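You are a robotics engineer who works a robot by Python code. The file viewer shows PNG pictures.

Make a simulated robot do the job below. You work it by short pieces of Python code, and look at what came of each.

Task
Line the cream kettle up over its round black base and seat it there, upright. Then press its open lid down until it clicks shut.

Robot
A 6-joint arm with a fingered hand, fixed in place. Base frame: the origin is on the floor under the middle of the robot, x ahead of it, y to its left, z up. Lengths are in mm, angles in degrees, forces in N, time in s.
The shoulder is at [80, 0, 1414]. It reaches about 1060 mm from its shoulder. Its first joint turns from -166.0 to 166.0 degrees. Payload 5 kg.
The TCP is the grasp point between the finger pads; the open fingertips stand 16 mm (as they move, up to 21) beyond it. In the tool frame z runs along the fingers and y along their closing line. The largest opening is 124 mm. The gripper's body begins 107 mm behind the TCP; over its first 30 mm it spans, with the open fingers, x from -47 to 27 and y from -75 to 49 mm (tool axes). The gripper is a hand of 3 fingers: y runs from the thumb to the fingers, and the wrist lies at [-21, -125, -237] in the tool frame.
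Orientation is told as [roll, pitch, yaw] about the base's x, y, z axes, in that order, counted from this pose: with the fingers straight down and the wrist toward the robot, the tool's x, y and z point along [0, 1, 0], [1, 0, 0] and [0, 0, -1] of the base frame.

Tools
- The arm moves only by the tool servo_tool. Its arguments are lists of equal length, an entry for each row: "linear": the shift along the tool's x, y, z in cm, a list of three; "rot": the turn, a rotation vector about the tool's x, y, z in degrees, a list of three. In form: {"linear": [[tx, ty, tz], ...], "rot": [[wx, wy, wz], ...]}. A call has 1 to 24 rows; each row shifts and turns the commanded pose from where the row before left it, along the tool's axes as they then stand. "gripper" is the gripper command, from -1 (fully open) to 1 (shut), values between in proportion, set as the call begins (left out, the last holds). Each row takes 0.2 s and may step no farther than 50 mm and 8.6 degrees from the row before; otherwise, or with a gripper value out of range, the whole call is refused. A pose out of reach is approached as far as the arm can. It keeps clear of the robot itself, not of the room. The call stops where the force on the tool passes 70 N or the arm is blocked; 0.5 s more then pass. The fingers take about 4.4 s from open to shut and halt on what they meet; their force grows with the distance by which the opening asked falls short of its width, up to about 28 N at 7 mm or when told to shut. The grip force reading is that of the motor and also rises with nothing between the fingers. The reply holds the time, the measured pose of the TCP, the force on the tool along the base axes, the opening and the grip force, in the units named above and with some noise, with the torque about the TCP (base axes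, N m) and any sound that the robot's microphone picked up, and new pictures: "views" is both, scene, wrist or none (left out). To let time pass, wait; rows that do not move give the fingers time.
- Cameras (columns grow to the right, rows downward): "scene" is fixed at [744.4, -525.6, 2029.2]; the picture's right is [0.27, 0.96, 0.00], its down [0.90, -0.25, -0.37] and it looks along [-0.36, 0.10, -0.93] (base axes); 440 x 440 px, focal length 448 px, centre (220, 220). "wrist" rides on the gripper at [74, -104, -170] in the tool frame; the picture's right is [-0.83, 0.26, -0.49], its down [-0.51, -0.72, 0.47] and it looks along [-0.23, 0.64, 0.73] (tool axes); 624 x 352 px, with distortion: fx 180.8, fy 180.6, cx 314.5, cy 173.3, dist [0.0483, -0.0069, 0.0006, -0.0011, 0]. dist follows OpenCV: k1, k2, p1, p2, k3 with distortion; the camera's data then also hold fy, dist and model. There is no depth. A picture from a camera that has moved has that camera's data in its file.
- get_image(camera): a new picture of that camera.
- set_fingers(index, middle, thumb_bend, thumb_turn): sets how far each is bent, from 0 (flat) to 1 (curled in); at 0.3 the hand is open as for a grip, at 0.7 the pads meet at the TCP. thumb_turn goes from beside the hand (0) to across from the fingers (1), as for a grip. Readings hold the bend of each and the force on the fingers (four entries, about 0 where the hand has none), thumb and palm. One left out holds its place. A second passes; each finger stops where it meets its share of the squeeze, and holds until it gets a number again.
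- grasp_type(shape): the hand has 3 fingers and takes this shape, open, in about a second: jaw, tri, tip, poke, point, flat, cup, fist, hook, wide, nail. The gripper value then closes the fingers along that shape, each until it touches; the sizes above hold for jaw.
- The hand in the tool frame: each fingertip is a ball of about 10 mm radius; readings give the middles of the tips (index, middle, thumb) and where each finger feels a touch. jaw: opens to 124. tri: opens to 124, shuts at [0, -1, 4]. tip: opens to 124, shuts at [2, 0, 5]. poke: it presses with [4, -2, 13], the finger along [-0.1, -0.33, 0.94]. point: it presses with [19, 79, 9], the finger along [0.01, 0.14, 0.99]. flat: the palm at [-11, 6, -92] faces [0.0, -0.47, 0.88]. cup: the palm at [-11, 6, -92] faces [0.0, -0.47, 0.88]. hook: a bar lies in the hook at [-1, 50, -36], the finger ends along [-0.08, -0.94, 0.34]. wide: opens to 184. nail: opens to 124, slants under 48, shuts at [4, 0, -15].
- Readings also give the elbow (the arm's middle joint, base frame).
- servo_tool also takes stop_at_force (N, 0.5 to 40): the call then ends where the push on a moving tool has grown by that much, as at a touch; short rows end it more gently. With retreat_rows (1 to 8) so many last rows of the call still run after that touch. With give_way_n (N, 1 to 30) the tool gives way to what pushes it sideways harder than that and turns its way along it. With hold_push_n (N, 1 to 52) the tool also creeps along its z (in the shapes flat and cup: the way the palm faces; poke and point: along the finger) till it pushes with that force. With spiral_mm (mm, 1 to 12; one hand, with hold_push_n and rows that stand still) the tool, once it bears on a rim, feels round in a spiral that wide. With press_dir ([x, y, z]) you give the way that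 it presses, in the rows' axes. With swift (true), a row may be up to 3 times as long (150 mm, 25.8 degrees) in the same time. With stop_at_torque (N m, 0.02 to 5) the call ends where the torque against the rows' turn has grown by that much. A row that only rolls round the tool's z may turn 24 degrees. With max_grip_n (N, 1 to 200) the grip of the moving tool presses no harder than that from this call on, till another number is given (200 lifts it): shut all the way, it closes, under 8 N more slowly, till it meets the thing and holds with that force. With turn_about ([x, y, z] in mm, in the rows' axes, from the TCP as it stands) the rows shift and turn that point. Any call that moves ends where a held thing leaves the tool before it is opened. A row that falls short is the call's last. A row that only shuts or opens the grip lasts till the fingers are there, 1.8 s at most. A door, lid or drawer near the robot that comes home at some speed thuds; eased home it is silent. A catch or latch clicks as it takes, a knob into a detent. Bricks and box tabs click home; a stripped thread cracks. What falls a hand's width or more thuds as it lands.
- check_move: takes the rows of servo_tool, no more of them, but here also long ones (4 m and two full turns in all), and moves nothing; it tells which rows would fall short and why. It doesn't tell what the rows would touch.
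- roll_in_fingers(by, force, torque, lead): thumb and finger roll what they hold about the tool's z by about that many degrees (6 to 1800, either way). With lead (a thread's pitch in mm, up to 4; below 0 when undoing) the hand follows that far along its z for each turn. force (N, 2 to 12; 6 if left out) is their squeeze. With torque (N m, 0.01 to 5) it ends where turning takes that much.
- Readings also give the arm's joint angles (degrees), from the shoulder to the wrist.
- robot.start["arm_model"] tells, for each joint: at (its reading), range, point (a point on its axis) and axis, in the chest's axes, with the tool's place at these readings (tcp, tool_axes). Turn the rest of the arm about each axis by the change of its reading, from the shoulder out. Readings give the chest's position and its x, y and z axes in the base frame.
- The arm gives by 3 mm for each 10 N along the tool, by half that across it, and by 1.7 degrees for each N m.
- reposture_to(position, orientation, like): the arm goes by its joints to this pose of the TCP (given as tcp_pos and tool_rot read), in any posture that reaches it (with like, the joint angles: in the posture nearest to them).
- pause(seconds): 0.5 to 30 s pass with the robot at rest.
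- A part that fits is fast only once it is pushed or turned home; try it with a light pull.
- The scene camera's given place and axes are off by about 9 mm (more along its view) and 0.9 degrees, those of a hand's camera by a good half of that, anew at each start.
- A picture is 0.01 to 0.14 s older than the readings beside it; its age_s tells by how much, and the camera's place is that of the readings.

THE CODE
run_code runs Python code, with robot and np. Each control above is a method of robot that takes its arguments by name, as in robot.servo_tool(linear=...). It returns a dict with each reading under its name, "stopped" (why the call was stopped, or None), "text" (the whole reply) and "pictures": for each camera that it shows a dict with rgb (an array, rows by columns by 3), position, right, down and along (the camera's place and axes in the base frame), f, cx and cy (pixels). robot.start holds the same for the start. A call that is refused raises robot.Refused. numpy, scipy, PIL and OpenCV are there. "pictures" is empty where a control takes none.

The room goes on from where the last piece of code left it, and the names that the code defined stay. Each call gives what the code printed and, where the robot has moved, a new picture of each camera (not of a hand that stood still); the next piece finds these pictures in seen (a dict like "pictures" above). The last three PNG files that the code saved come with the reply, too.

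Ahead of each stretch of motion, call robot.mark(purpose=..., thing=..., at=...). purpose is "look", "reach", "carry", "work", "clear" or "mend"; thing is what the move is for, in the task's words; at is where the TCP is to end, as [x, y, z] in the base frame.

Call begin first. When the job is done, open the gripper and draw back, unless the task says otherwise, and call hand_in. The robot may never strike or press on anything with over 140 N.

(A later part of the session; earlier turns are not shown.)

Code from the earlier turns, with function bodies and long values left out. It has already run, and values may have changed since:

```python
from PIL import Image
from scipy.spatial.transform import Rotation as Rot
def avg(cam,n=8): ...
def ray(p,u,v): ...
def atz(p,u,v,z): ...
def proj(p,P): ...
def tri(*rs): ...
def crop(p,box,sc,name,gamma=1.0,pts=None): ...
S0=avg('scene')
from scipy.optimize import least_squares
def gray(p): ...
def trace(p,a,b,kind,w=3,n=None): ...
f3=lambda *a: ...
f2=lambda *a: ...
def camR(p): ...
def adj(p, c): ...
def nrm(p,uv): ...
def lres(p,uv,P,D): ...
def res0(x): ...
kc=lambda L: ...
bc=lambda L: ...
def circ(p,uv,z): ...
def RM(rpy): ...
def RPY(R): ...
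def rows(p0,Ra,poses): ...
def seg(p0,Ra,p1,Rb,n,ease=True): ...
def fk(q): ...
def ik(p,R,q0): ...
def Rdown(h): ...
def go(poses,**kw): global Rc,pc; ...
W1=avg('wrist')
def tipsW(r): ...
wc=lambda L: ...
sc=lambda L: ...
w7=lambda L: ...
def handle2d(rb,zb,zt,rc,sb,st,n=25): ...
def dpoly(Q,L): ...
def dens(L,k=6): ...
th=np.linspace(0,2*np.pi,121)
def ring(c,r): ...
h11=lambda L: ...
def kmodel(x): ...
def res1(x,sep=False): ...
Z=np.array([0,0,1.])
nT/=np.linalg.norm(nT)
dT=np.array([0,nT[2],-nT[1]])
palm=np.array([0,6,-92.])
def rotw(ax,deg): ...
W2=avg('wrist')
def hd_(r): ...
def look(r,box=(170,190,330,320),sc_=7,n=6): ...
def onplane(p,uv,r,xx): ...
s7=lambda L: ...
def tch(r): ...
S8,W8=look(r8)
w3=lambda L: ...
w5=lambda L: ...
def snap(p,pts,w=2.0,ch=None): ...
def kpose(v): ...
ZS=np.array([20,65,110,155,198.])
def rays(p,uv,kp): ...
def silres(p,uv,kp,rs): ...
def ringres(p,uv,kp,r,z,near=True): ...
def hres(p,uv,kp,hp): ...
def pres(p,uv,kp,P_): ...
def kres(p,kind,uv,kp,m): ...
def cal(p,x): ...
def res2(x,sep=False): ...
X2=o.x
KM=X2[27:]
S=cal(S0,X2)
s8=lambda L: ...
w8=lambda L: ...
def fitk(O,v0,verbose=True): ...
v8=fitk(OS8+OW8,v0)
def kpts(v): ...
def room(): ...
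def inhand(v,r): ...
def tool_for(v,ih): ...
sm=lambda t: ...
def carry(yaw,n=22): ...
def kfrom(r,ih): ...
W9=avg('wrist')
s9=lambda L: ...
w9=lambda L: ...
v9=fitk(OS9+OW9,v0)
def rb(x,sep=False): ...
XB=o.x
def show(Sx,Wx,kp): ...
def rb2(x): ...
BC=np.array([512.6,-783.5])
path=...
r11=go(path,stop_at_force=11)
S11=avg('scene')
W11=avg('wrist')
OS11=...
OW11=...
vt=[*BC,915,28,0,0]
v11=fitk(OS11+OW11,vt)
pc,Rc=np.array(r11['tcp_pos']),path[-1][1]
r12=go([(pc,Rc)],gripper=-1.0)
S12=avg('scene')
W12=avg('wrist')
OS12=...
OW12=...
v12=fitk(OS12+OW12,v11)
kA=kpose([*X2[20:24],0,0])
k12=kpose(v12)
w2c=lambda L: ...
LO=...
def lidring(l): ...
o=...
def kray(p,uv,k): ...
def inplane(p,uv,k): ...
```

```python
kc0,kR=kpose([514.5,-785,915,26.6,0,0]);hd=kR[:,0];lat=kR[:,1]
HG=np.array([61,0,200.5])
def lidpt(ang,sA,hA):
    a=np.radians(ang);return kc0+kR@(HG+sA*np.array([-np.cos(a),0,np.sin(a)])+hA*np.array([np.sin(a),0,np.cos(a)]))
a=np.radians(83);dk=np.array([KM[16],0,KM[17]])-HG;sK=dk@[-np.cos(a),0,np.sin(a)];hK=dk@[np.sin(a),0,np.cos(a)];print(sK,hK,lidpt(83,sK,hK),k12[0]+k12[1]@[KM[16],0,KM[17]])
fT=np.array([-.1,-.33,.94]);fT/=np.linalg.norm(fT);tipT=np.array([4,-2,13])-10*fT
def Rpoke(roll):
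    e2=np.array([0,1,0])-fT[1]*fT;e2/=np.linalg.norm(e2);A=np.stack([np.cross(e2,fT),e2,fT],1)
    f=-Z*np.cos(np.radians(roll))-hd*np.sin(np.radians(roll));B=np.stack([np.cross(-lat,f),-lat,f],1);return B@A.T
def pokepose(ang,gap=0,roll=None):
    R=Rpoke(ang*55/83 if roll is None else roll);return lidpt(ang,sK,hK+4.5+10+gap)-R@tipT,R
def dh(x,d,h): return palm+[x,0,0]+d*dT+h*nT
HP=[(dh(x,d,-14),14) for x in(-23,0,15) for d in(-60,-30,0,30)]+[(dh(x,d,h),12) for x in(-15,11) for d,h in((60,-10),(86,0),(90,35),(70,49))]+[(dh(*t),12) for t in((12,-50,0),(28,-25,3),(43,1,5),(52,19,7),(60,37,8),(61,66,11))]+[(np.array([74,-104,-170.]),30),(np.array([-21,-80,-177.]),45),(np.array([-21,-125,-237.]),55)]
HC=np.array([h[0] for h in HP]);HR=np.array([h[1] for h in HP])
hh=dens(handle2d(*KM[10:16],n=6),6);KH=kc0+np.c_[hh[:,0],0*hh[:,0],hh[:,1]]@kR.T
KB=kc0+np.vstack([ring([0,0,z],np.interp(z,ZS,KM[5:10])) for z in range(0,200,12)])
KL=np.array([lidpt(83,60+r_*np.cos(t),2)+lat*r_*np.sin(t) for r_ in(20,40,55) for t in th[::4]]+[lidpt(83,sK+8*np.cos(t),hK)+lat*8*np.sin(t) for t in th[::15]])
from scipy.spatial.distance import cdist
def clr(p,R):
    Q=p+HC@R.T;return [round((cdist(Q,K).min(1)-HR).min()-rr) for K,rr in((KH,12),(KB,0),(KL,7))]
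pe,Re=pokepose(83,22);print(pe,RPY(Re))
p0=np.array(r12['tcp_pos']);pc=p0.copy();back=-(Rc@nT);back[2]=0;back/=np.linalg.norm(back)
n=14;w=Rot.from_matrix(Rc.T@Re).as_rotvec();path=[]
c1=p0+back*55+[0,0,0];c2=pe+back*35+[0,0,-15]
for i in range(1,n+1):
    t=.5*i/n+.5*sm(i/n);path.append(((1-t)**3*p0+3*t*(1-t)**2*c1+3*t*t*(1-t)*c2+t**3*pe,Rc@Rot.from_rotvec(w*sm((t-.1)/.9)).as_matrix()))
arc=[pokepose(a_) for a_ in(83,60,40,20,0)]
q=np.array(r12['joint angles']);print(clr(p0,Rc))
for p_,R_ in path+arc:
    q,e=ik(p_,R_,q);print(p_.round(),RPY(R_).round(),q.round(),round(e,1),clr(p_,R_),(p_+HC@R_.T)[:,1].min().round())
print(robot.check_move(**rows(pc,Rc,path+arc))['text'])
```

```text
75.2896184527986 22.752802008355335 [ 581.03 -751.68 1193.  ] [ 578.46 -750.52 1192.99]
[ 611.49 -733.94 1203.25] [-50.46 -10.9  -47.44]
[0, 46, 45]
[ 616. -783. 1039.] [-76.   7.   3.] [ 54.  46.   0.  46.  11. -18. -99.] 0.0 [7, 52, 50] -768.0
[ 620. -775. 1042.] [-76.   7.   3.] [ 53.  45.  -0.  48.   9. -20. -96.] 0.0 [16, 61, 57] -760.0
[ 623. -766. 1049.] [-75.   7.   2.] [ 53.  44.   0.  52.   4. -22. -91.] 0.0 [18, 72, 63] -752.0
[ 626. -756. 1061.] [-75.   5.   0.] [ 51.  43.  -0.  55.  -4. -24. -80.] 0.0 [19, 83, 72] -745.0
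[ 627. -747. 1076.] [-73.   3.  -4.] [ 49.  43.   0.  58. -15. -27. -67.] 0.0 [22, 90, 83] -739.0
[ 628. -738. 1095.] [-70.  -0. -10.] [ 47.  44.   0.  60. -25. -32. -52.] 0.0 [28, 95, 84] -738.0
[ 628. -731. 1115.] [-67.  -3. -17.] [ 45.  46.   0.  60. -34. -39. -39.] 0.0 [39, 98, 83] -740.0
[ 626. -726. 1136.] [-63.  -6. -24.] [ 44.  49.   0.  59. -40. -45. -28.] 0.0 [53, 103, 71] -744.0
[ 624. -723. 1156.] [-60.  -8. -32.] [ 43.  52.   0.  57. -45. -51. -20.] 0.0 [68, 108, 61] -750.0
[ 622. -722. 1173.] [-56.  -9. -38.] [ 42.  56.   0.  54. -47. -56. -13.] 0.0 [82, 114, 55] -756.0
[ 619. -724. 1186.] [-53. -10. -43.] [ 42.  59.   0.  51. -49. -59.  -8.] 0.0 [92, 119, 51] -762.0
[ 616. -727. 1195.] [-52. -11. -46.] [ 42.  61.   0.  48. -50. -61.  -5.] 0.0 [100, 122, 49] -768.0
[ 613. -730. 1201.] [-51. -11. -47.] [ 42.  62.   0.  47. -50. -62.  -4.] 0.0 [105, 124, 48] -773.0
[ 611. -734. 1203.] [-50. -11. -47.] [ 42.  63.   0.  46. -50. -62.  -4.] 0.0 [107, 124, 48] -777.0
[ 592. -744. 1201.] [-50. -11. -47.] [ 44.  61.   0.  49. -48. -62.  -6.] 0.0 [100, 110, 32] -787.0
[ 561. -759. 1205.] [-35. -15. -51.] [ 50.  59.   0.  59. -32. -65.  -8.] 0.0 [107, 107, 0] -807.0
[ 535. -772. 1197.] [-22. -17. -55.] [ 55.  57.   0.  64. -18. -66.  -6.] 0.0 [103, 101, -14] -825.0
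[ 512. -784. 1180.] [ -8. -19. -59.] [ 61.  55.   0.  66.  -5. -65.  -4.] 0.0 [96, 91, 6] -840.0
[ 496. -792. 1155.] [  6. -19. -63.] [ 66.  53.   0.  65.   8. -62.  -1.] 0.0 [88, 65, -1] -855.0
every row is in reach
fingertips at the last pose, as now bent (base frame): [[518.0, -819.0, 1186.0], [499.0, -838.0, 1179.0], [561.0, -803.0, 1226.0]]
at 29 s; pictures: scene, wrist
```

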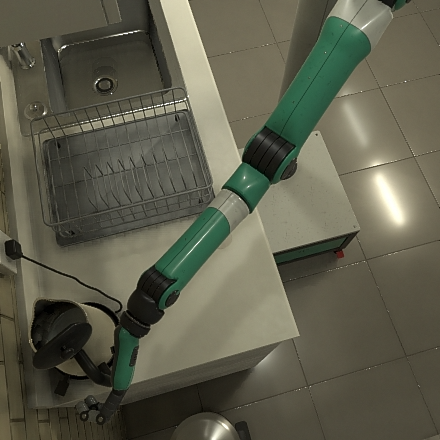

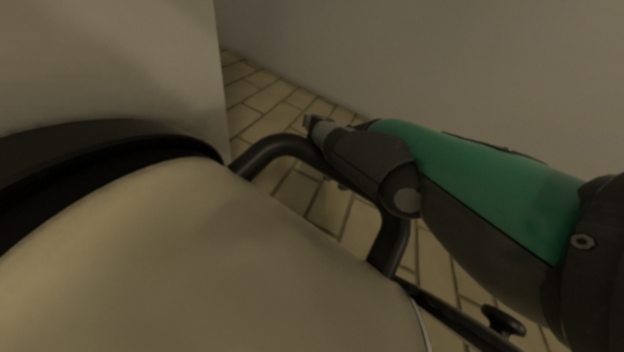

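```python
robot.mark(purpose="reach",thing="kettle's open lid",at=pokepose(83)[0].tolist())
r13=go(path)
r13=robot.grasp_type(shape='poke');print(r13['text'],pc,RPY(Rc))
S13=avg('scene');W13=avg('wrist');show(S13,W13,v12)
```

```text
t: 32.5
tcp_pos: [612.4, -737.7, 1199.8]
tool_rot: [-50.4, -11.0, -47.4]
contact_force: [-0.5, 0.1, 1.7]
ft_torque: [0.0, -0.01, 0.0]
opening: 40.0
finger_force: 0.0
shape: hook
bend: [0.59, 0.52, 0.75, 0.14]
finger forces: [0.0, 0.1, 0.1, 0.0, 0.0, 0.0]
fingertips: [[11.7, 42.3, -20.6], [-14.3, 45.8, -13.0], [62.2, 59.1, -51.4]]
joint angles: [42.7, 63.5, 0.0, 44.6, -50.0, -61.1, -3.1]
elbow: [368.2, -261.5, 1265.0]
joints allow a turn about the tool's z of: [30.0, -40.0]
chest position: [0.1, -0.3, 1413.6]
chest axes: [[1.0, 0.0, 0.0], [0.0, 1.0, 0.0001], [0.0, -0.0001, 1.0]]
t: 34.1
tcp_pos: [610.9, -737.7, 1199.0]
tool_rot: [-50.5, -11.0, -47.2]
contact_force: [-0.2, -0.2, 0.2]
ft_torque: [-0.02, -0.03, 0.02]
opening: 0.0
finger_force: 0.1
shape: poke
bend: [0.66, 0.91, 1.0, 0.92]
finger forces: [0.0, 0.1, 0.0, 0.0, 0.0, 0.1]
fingertips: [[2.7, 8.7, 5.6], [-13.0, -3.8, -54.2], [15.2, -0.7, -44.8]]
joint angles: [42.7, 63.2, 0.0, 45.1, -49.9, -61.1, -3.4]
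elbow: [366.1, -263.4, 1261.4]
chest position: [0.1, -0.3, 1413.6]
chest axes: [[1.0, 0.0, 0.0], [0.0, 1.0, 0.0001], [0.0, -0.0001, 1.0]] [ 611.49 -733.94 1203.25] [-50.46 -10.9  -47.44]
at 34 s; pictures: scene, wrist, scene.png, w.png
```

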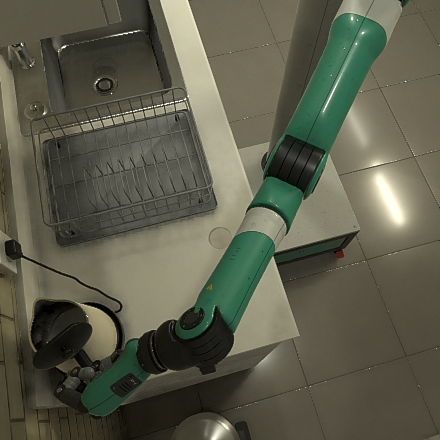

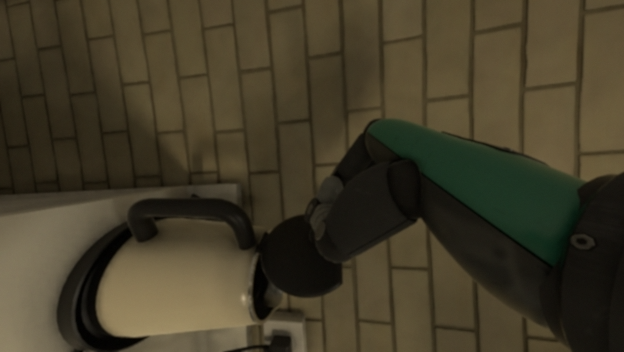

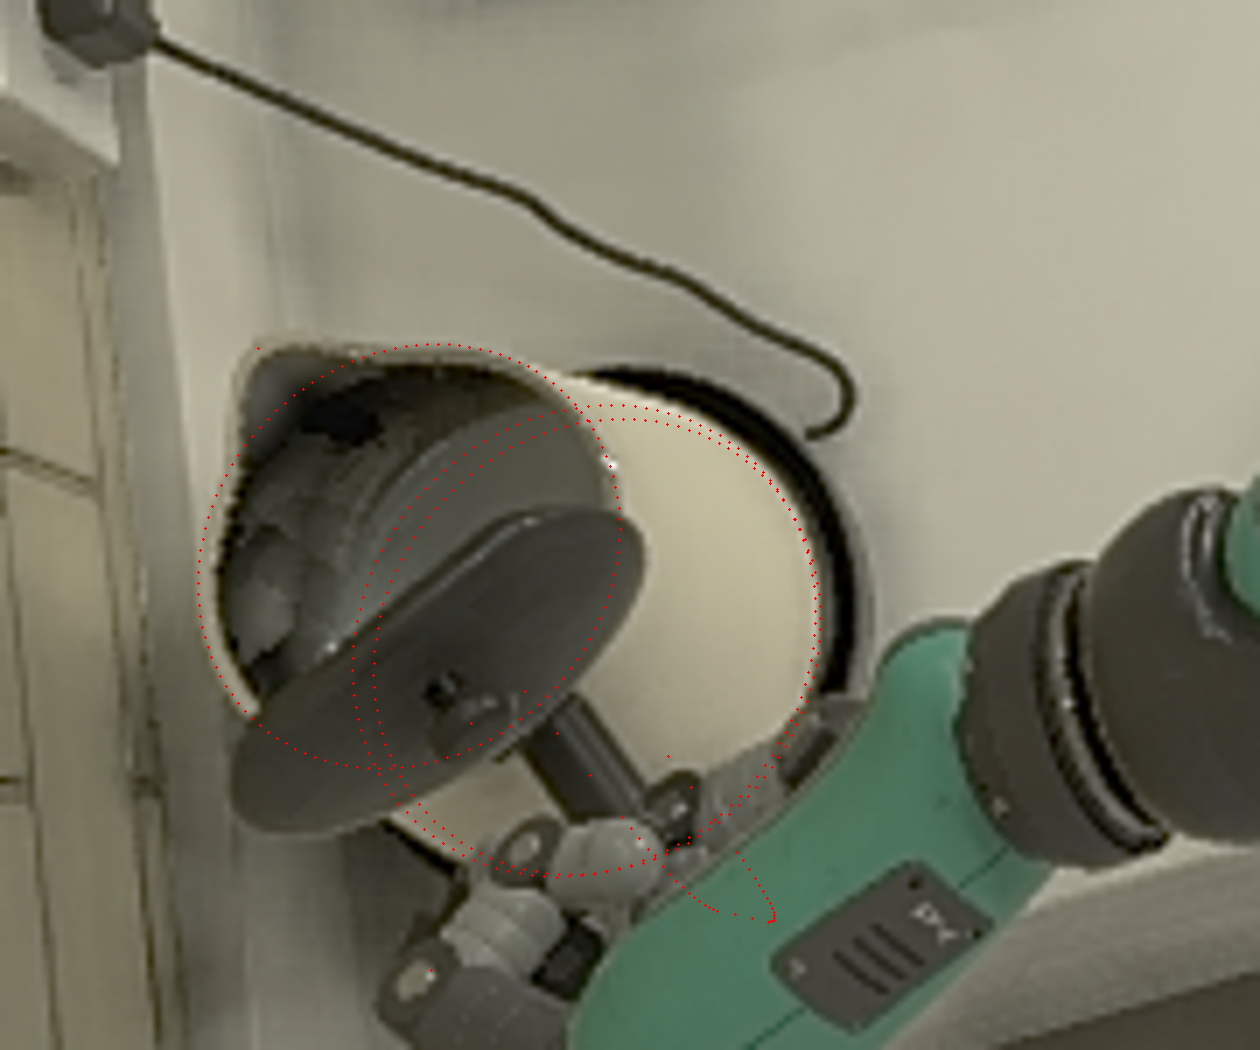

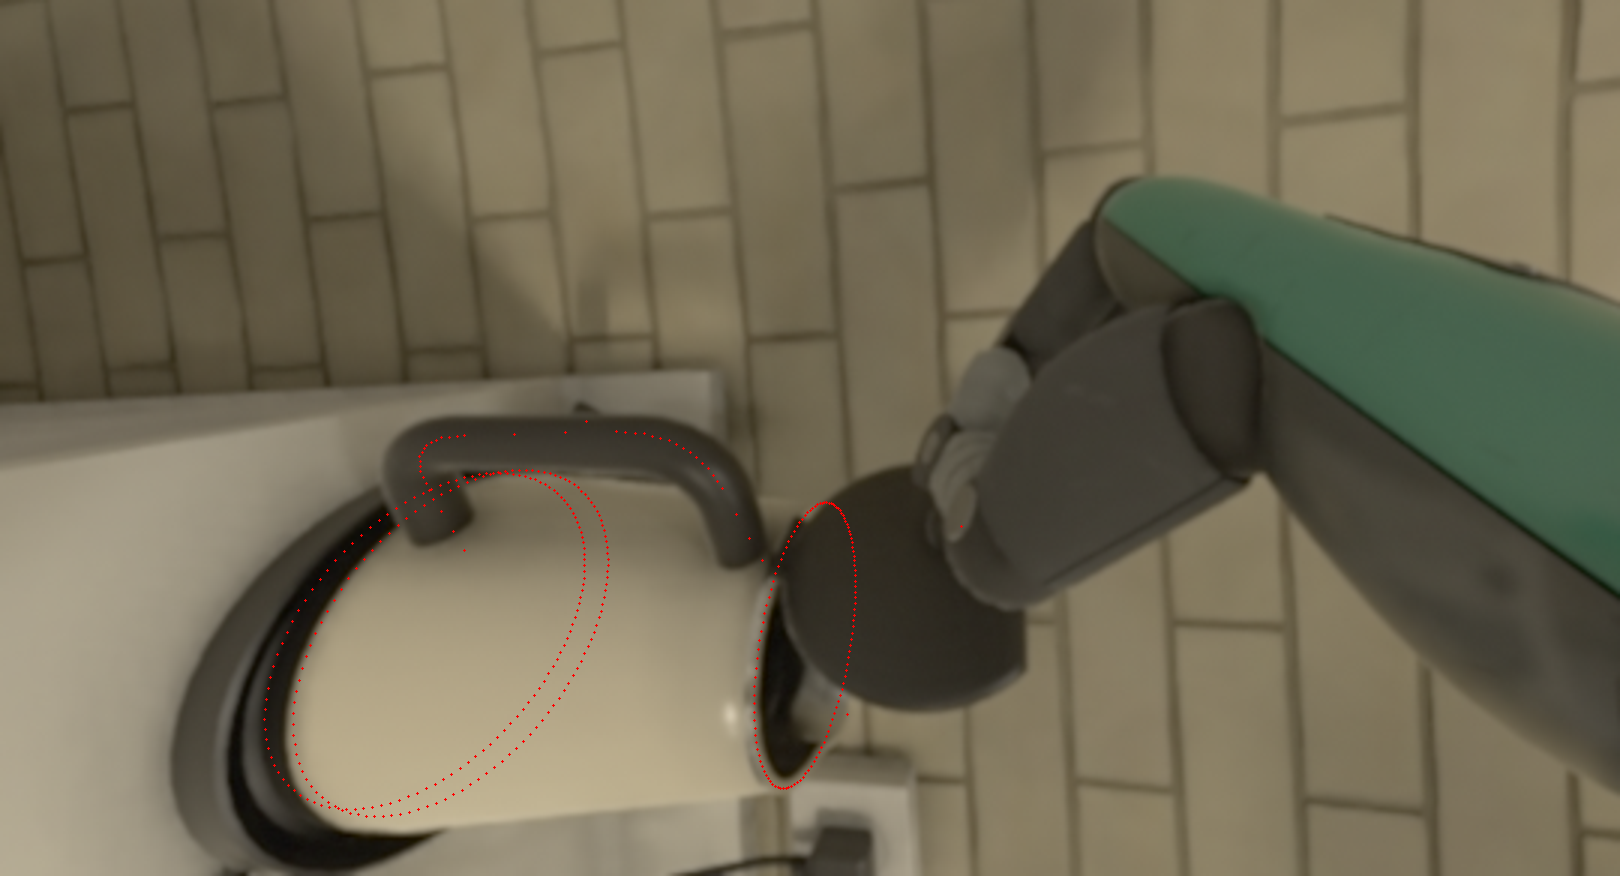

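```python
kn=atz(S,*s9((474,724)),1193);print(kn,lidpt(83,sK,hK))
kc0=kc0+(kn-lidpt(83,sK,hK))
pc=np.array([611.5,-737.5,1199.8])
p_,R_=pokepose(83,3)
r14=go(seg(pc,Rc,p_,R_,3));print(pc,tipsW(r14)[0],lidpt(83,sK,hK+17.5))
S14=avg('scene');crop(S14,(20,290,130,420),9,'scene.png',0.45,[((255,0,0),proj(S,tipsW(r14)[:1])),((0,255,0),proj(S,kn))])
```

```text
[ 578.82 -749.98 1193.  ] [ 581.03 -751.68 1193.  ]
t: 35.2
tcp_pos: [592.4, -740.3, 1201.6]
tool_rot: [-50.5, -11.1, -47.3]
contact_force: [-0.6, -1.0, 0.3]
ft_torque: [0.0, 0.03, 0.0]
opening: 0.0
finger_force: 0.1
shape: poke
bend: [0.7, 0.93, 1.0, 1.0]
finger forces: [0.0, 0.1, 0.0, 0.1, 0.1, 0.0]
fingertips: [[4.8, 2.3, 4.3], [-13.3, -4.0, -55.8], [8.3, -4.0, -50.3]]
joint angles: [43.8, 60.8, 0.0, 50.5, -47.9, -62.3, -6.7]
elbow: [355.8, -266.4, 1246.5]
joints allow a turn about the tool's z of: [40.0, -50.0]
chest position: [0.2, -0.3, 1413.6]
chest axes: [[1.0, 0.0, 0.0], [0.0, 1.0, 0.0], [0.0, 0.0, 1.0]]
[ 592.41 -740.67 1200.93] [ 594.58 -743.05 1195.72] [ 594.35 -742.2  1195.13]
at 35 s; pictures: scene, wrist, scene.png
```

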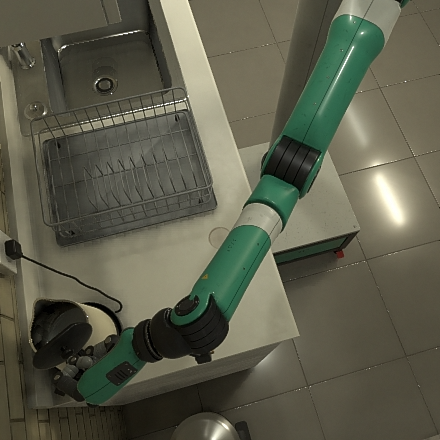

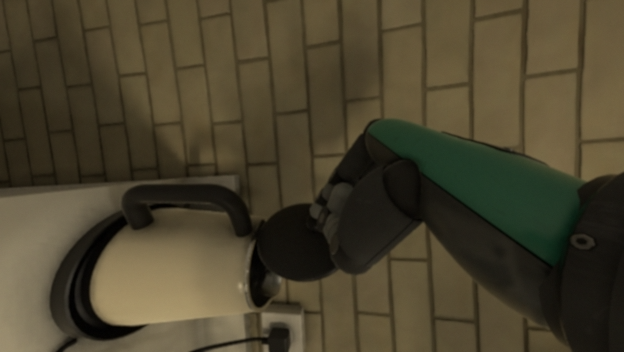

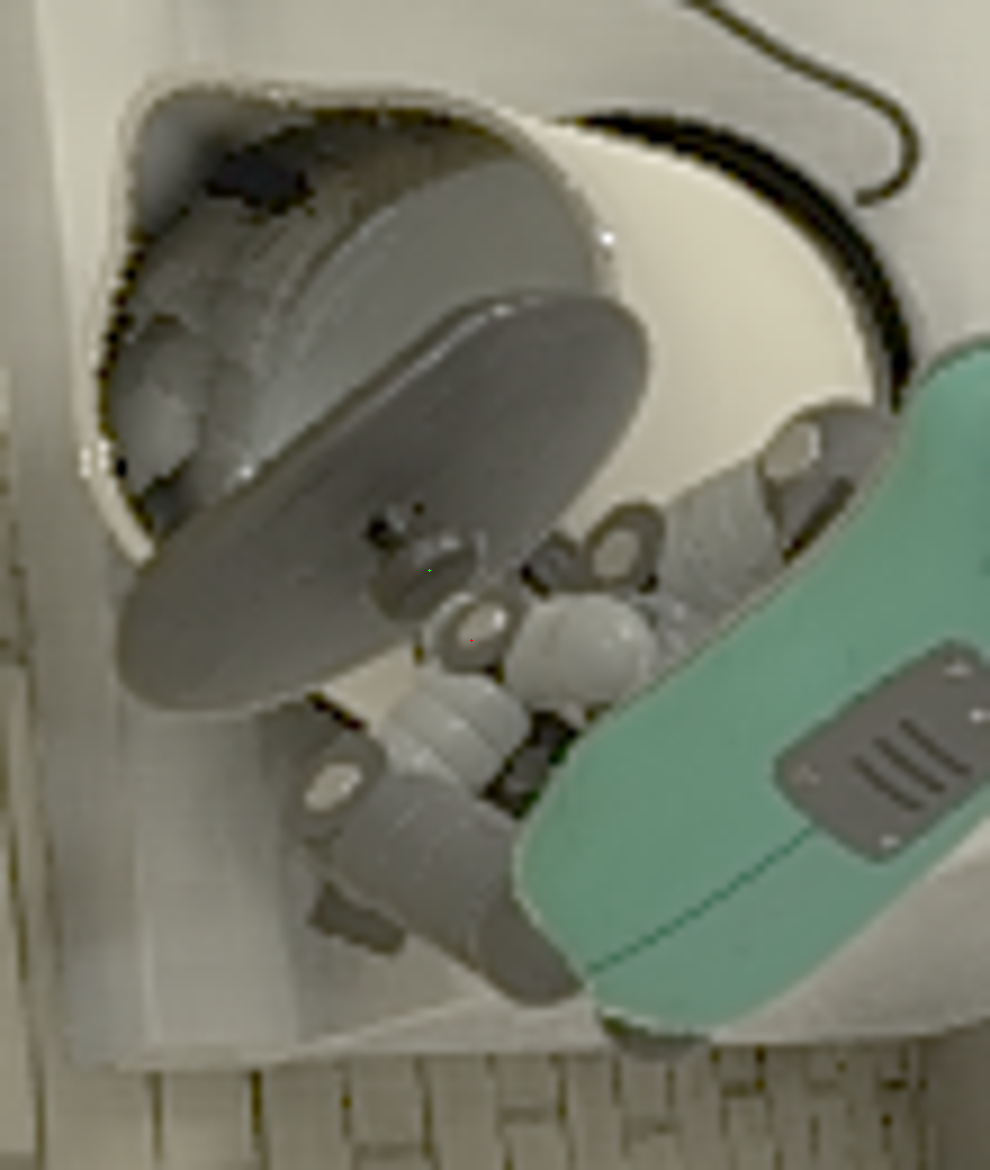

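```python
robot.mark(purpose="work",thing="kettle's open lid",at=pokepose(0)[0].tolist())
angs=np.linspace(83,13,13)[1:]
r15=go([pokepose(a_) for a_ in angs],stop_at_force=3.5);print(pc,tipsW(r15)[0])
S15=avg('scene');W15=avg('wrist');crop(S15,(20,290,130,420),9,'scene.png',0.45,[((255,0,0),proj(S,tipsW(r15)[:1]))]);crop(W15,(60,100,420,340),4,'w.png',0.5)
```

```text
t: 40.1
tcp_pos: [502.3, -785.4, 1172.8]
tool_rot: [-3.1, -18.9, -60.6]
contact_force: [0.5, -0.8, -0.3]
ft_torque: [-0.01, 0.02, 0.02]
opening: 0.0
finger_force: 0.0
shape: poke
bend: [0.7, 0.93, 1.0, 1.0]
finger forces: [0.1, 0.0, 0.1, 0.0, 0.1, 0.0]
fingertips: [[4.8, 2.3, 4.3], [-13.3, -4.0, -55.8], [8.3, -4.0, -50.3]]
joint angles: [62.7, 54.4, 0.0, 66.3, -0.8, -64.8, -2.7]
elbow: [243.4, -318.0, 1204.7]
joints allow a turn about the tool's z of: [80.0, -60.0]
chest position: [0.2, -0.3, 1413.6]
chest axes: [[1.0, 0.0, -0.0001], [0.0, 1.0, 0.0001], [0.0001, -0.0001, 1.0]]
heard: click
[ 503.33 -785.28 1171.97] [ 508.07 -786.34 1169.24]
at 40 s; pictures: scene, wrist, scene.png, w.png
```

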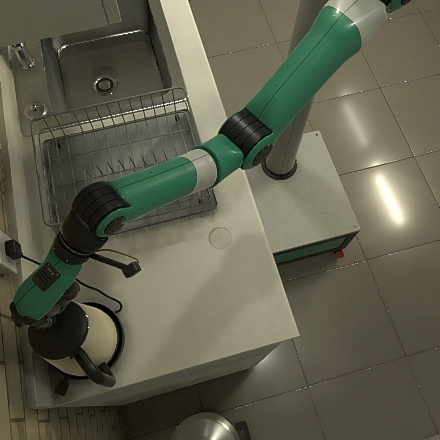

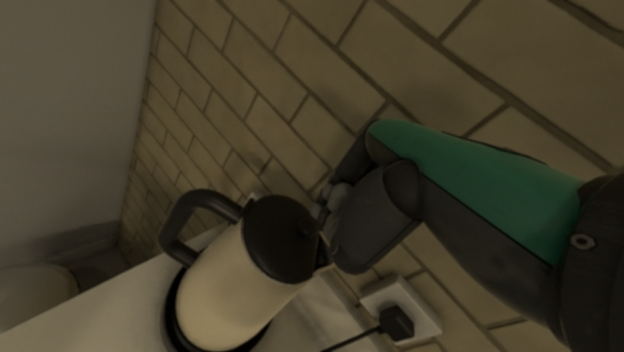

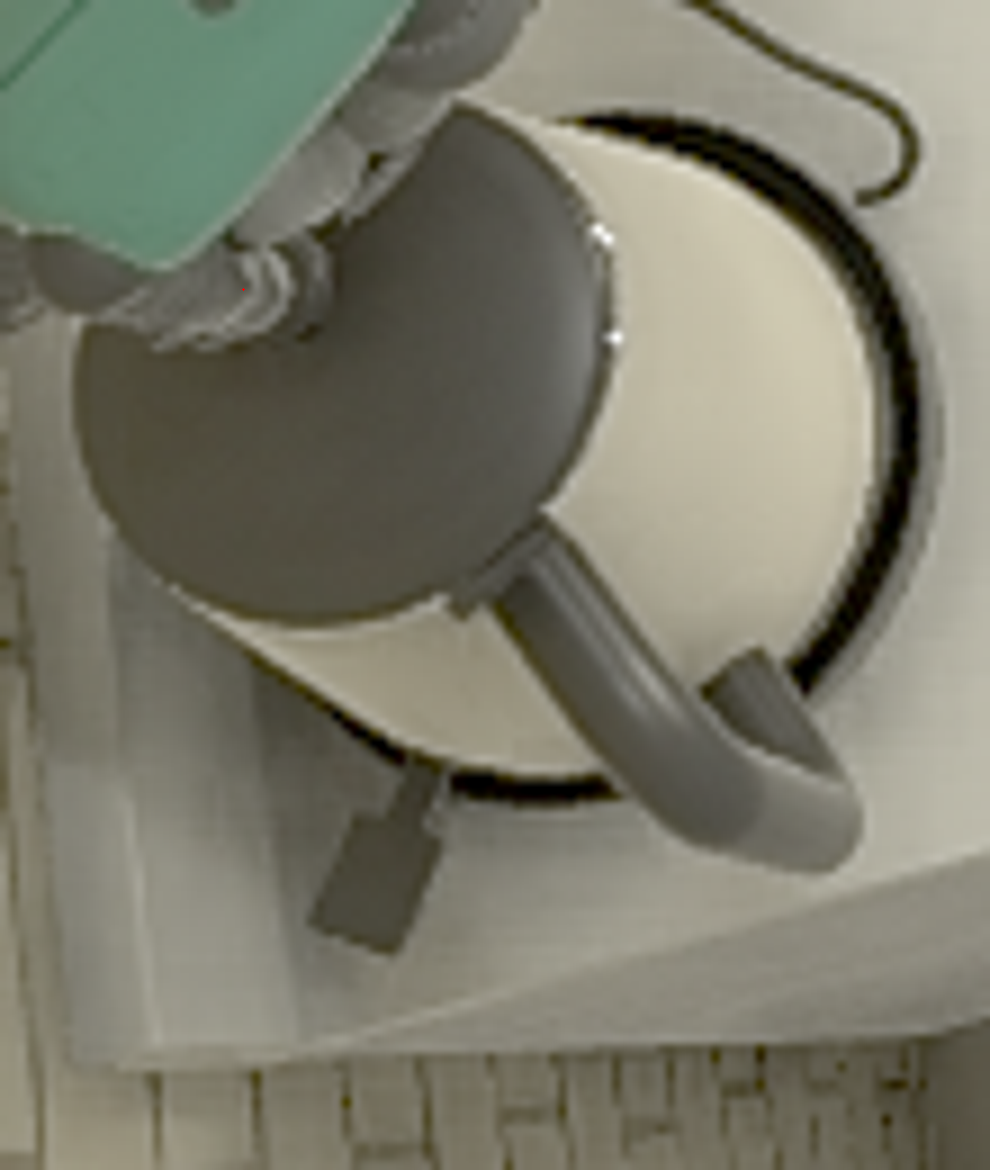

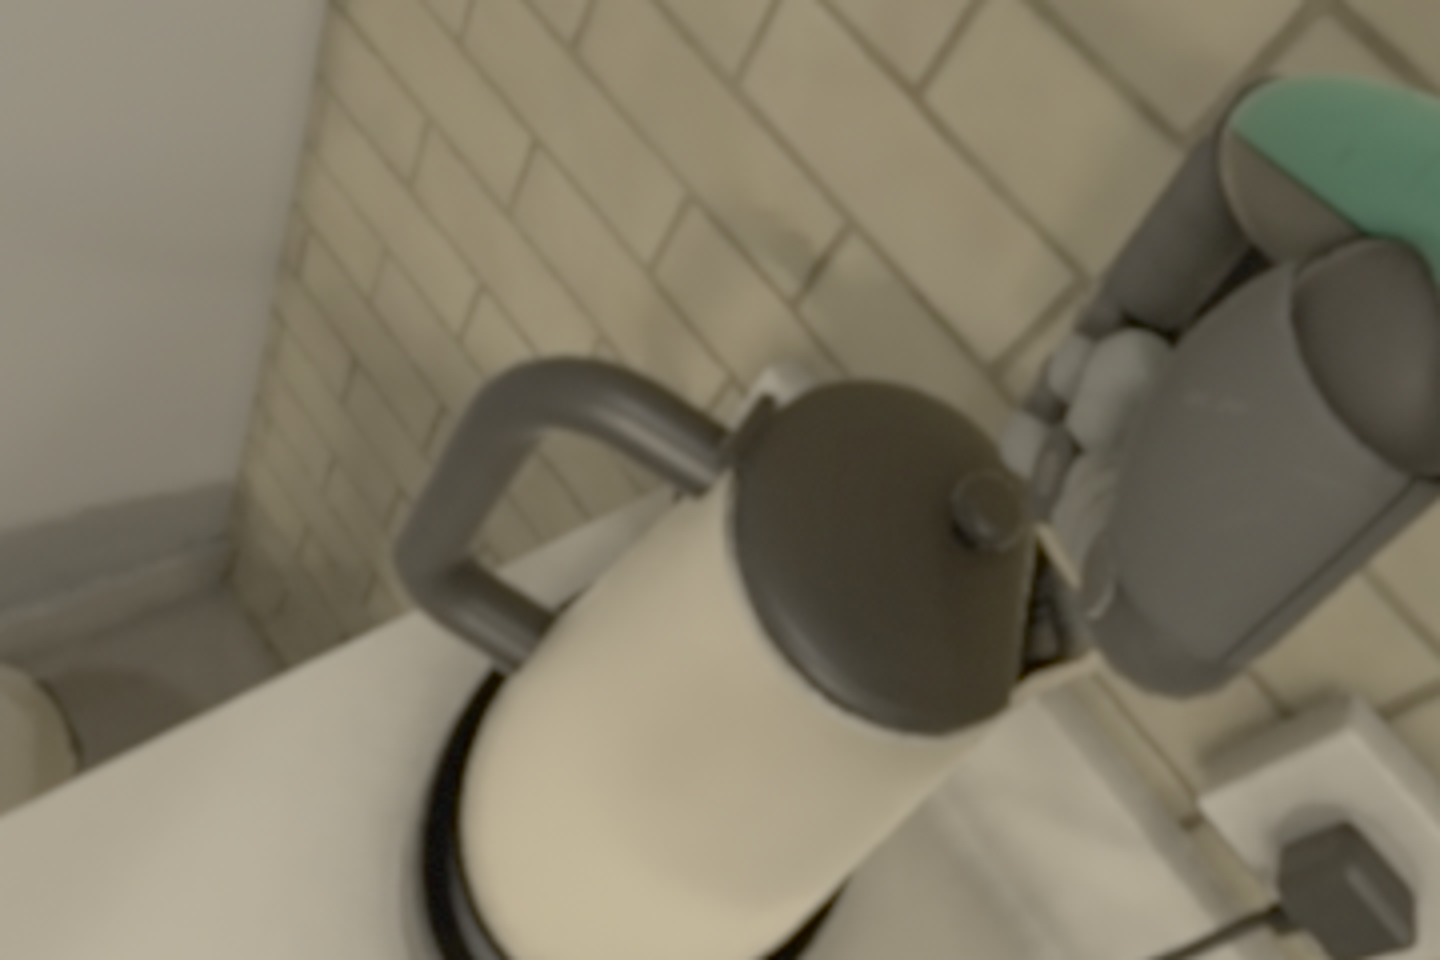

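```python
Wc=cal(W15,X2);ob=np.array([990,508])/4+[59.5,99.5];print(ob)
for a_ in(-3,0,3,6,9): print(a_,proj(Wc,lidpt(a_,sK,hK)))
print('hinge',proj(Wc,lidpt(0,0,0)),np.array([746,436])/4+[59.5,99.5])
p_,R_=pokepose(0)
r16=go([pokepose(a_) for a_ in(10,7,5,3,1.5,0)]+[(p_-Z*k,R_) for k in(1.5,3,4.5,6,7.5,9)],stop_at_force=10)
print(tipsW(r16)[0],lidpt(0,sK,hK+14.5))
S16=avg('scene');W16=avg('wrist');crop(S16,(20,290,130,420),9,'scene.png',0.45);crop(W16,(60,100,420,340),4,'w.png',0.5)
```

```text
[307.  226.5]
-3 [[307.57 229.95]]
0 [[308.71 227.88]]
3 [[309.7  225.73]]
6 [[310.54 223.48]]
9 [[311.22 221.14]]
hinge [[247.01 207.37]] [246.  208.5]
t: 42.9
tcp_pos: [494.2, -789.1, 1152.8]
tool_rot: [6.1, -19.8, -63.2]
contact_force: [-0.3, 0.2, 7.7]
ft_torque: [-0.03, -0.06, -0.02]
opening: 0.0
finger_force: 0.0
shape: poke
bend: [0.7, 0.93, 1.0, 1.0]
finger forces: [7.5, 0.1, 0.0, 0.1, 0.0, 0.0]
fingertips: [[3.8, 0.5, 4.1], [-13.3, -4.0, -55.8], [8.3, -4.0, -50.3]]
touch: [[3.9, 3.1, 12.9], -, -]
joint angles: [65.9, 52.4, 0.0, 65.9, 7.9, -61.7, -1.5]
elbow: [225.8, -321.8, 1193.5]
joints allow a turn about the tool's z of: [80.0, -50.0]
chest position: [-0.1, 0.0, 1413.6]
chest axes: [[1.0, 0.0, 0.0002], [0.0, 1.0, -0.0002], [-0.0002, 0.0002, 1.0]]
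[ 498.73 -788.73 1149.51] [ 499.51 -789.69 1152.75]
at 43 s; pictures: scene, wrist, scene.png, w.png
```

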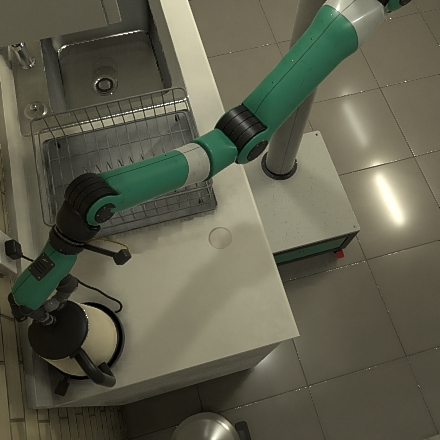

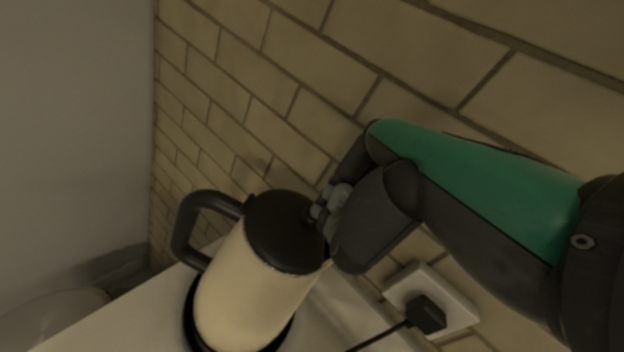

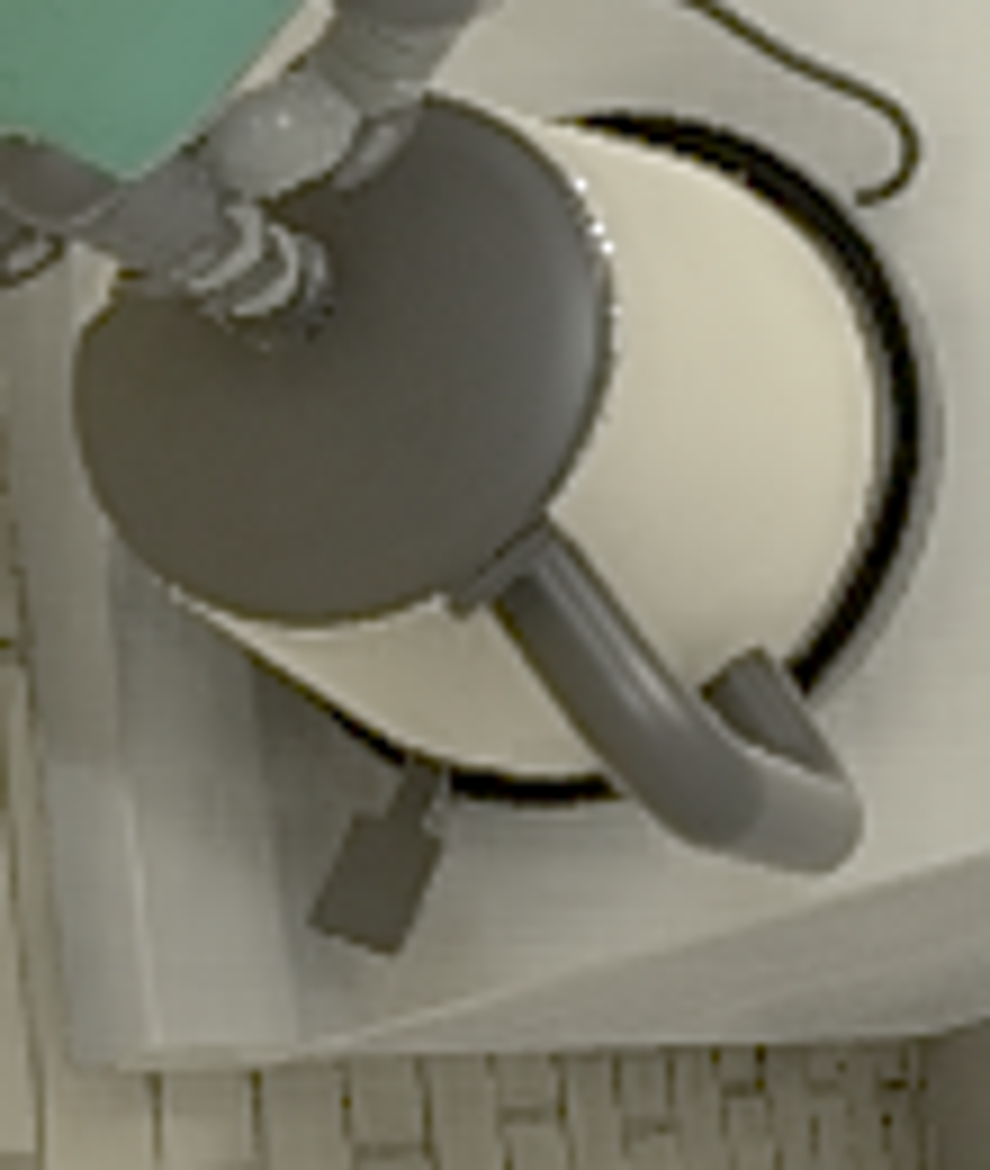

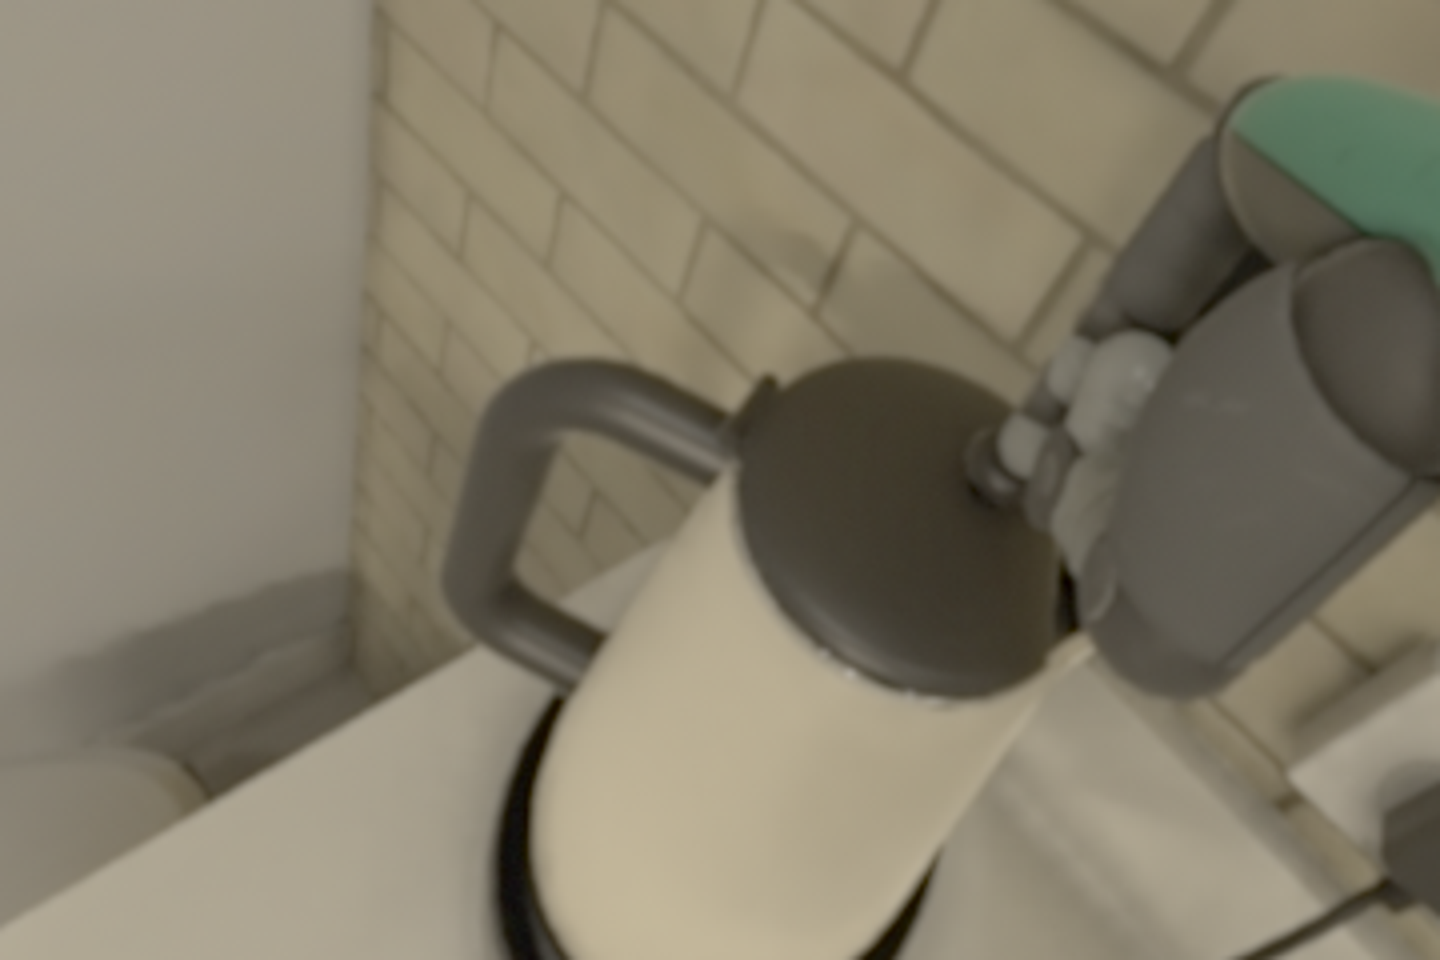

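```python
p0=pc.copy();pe=p0+lat*150+Z*95;c1=p0+Z*70
robot.mark(purpose="clear",thing="kettle's lid",at=pe.tolist())
path=[]
for i in range(1,9):
    t=.5*i/8+.5*sm(i/8);path.append(((1-t)**2*p0+2*t*(1-t)*c1+t*t*pe,Rc))
r17=go(path,gripper=-1.0)
if r17['opening']<60: r17=robot.grasp_type(shape='jaw');print(r17['text'])
S17=avg('scene');W17=avg('wrist')
Wc=cal(W17,X2)
crop(S17,(20,280,140,410),9,'scene.png',0.5,[((255,0,0),proj(S,k12[0]+k12[1]@KM[18:21])),((0,255,0),proj(S,ring([*XB[:2],XB[2]],XB[3])))])
crop(W17,(160,80,400,300),5,'w.png',0.5)
d=np.abs(S17['rgb']/S17['rgb'][:200,:200].mean()-S0['rgb']/S0['rgb'][:200,:200].mean()).mean(2)
Image.fromarray(np.clip(d*400,0,255).astype(np.uint8)).resize((880,880)).save('diff.png')
```

```text
t: 45.0
tcp_pos: [425.5, -656.0, 1241.6]
tool_rot: [6.2, -19.6, -63.6]
contact_force: [-0.4, 0.5, -0.1]
ft_torque: [0.01, 0.01, 0.03]
opening: 0.0
finger_force: 0.1
shape: poke
bend: [0.71, 0.93, 1.0, 1.0]
finger forces: [0.0, 0.1, 0.0, 0.0, 0.1, 0.0]
fingertips: [[3.8, 0.5, 4.1], [-13.3, -4.0, -55.8], [8.3, -4.0, -50.3]]
joint angles: [66.7, 42.8, 0.0, 103.9, 7.6, -90.3, 2.1]
elbow: [204.0, -285.9, 1136.0]
joints allow a turn about the tool's z of: [80.0, -100.0]
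chest position: [0.2, -0.4, 1413.6]
chest axes: [[1.0, 0.0, -0.0001], [0.0, 1.0, 0.0002], [0.0001, -0.0002, 1.0]]
t: 45.9
tcp_pos: [425.7, -655.3, 1243.6]
tool_rot: [6.3, -19.3, -63.5]
contact_force: [-0.2, -0.1, -0.5]
ft_torque: [-0.03, 0.02, 0.0]
opening: 114.9
finger_force: 0.1
shape: jaw
bend: [0.32, 0.33, 0.34, 0.98]
finger forces: [0.1, 0.0, 0.0, 0.0, 0.0, 0.0]
fingertips: [[6.6, 65.9, 4.7], [-15.2, 67.1, 4.8], [0.9, -68.1, 3.2]]
joint angles: [66.6, 42.9, 0.0, 103.9, 7.6, -90.6, 2.1]
elbow: [204.5, -287.8, 1139.3]
chest position: [0.1, -0.3, 1413.6]
chest axes: [[1.0, 0.0, 0.0], [0.0, 1.0, 0.0001], [0.0, -0.0001, 1.0]]
at 46 s; pictures: scene, wrist, scene.png, w.png, diff.png
```

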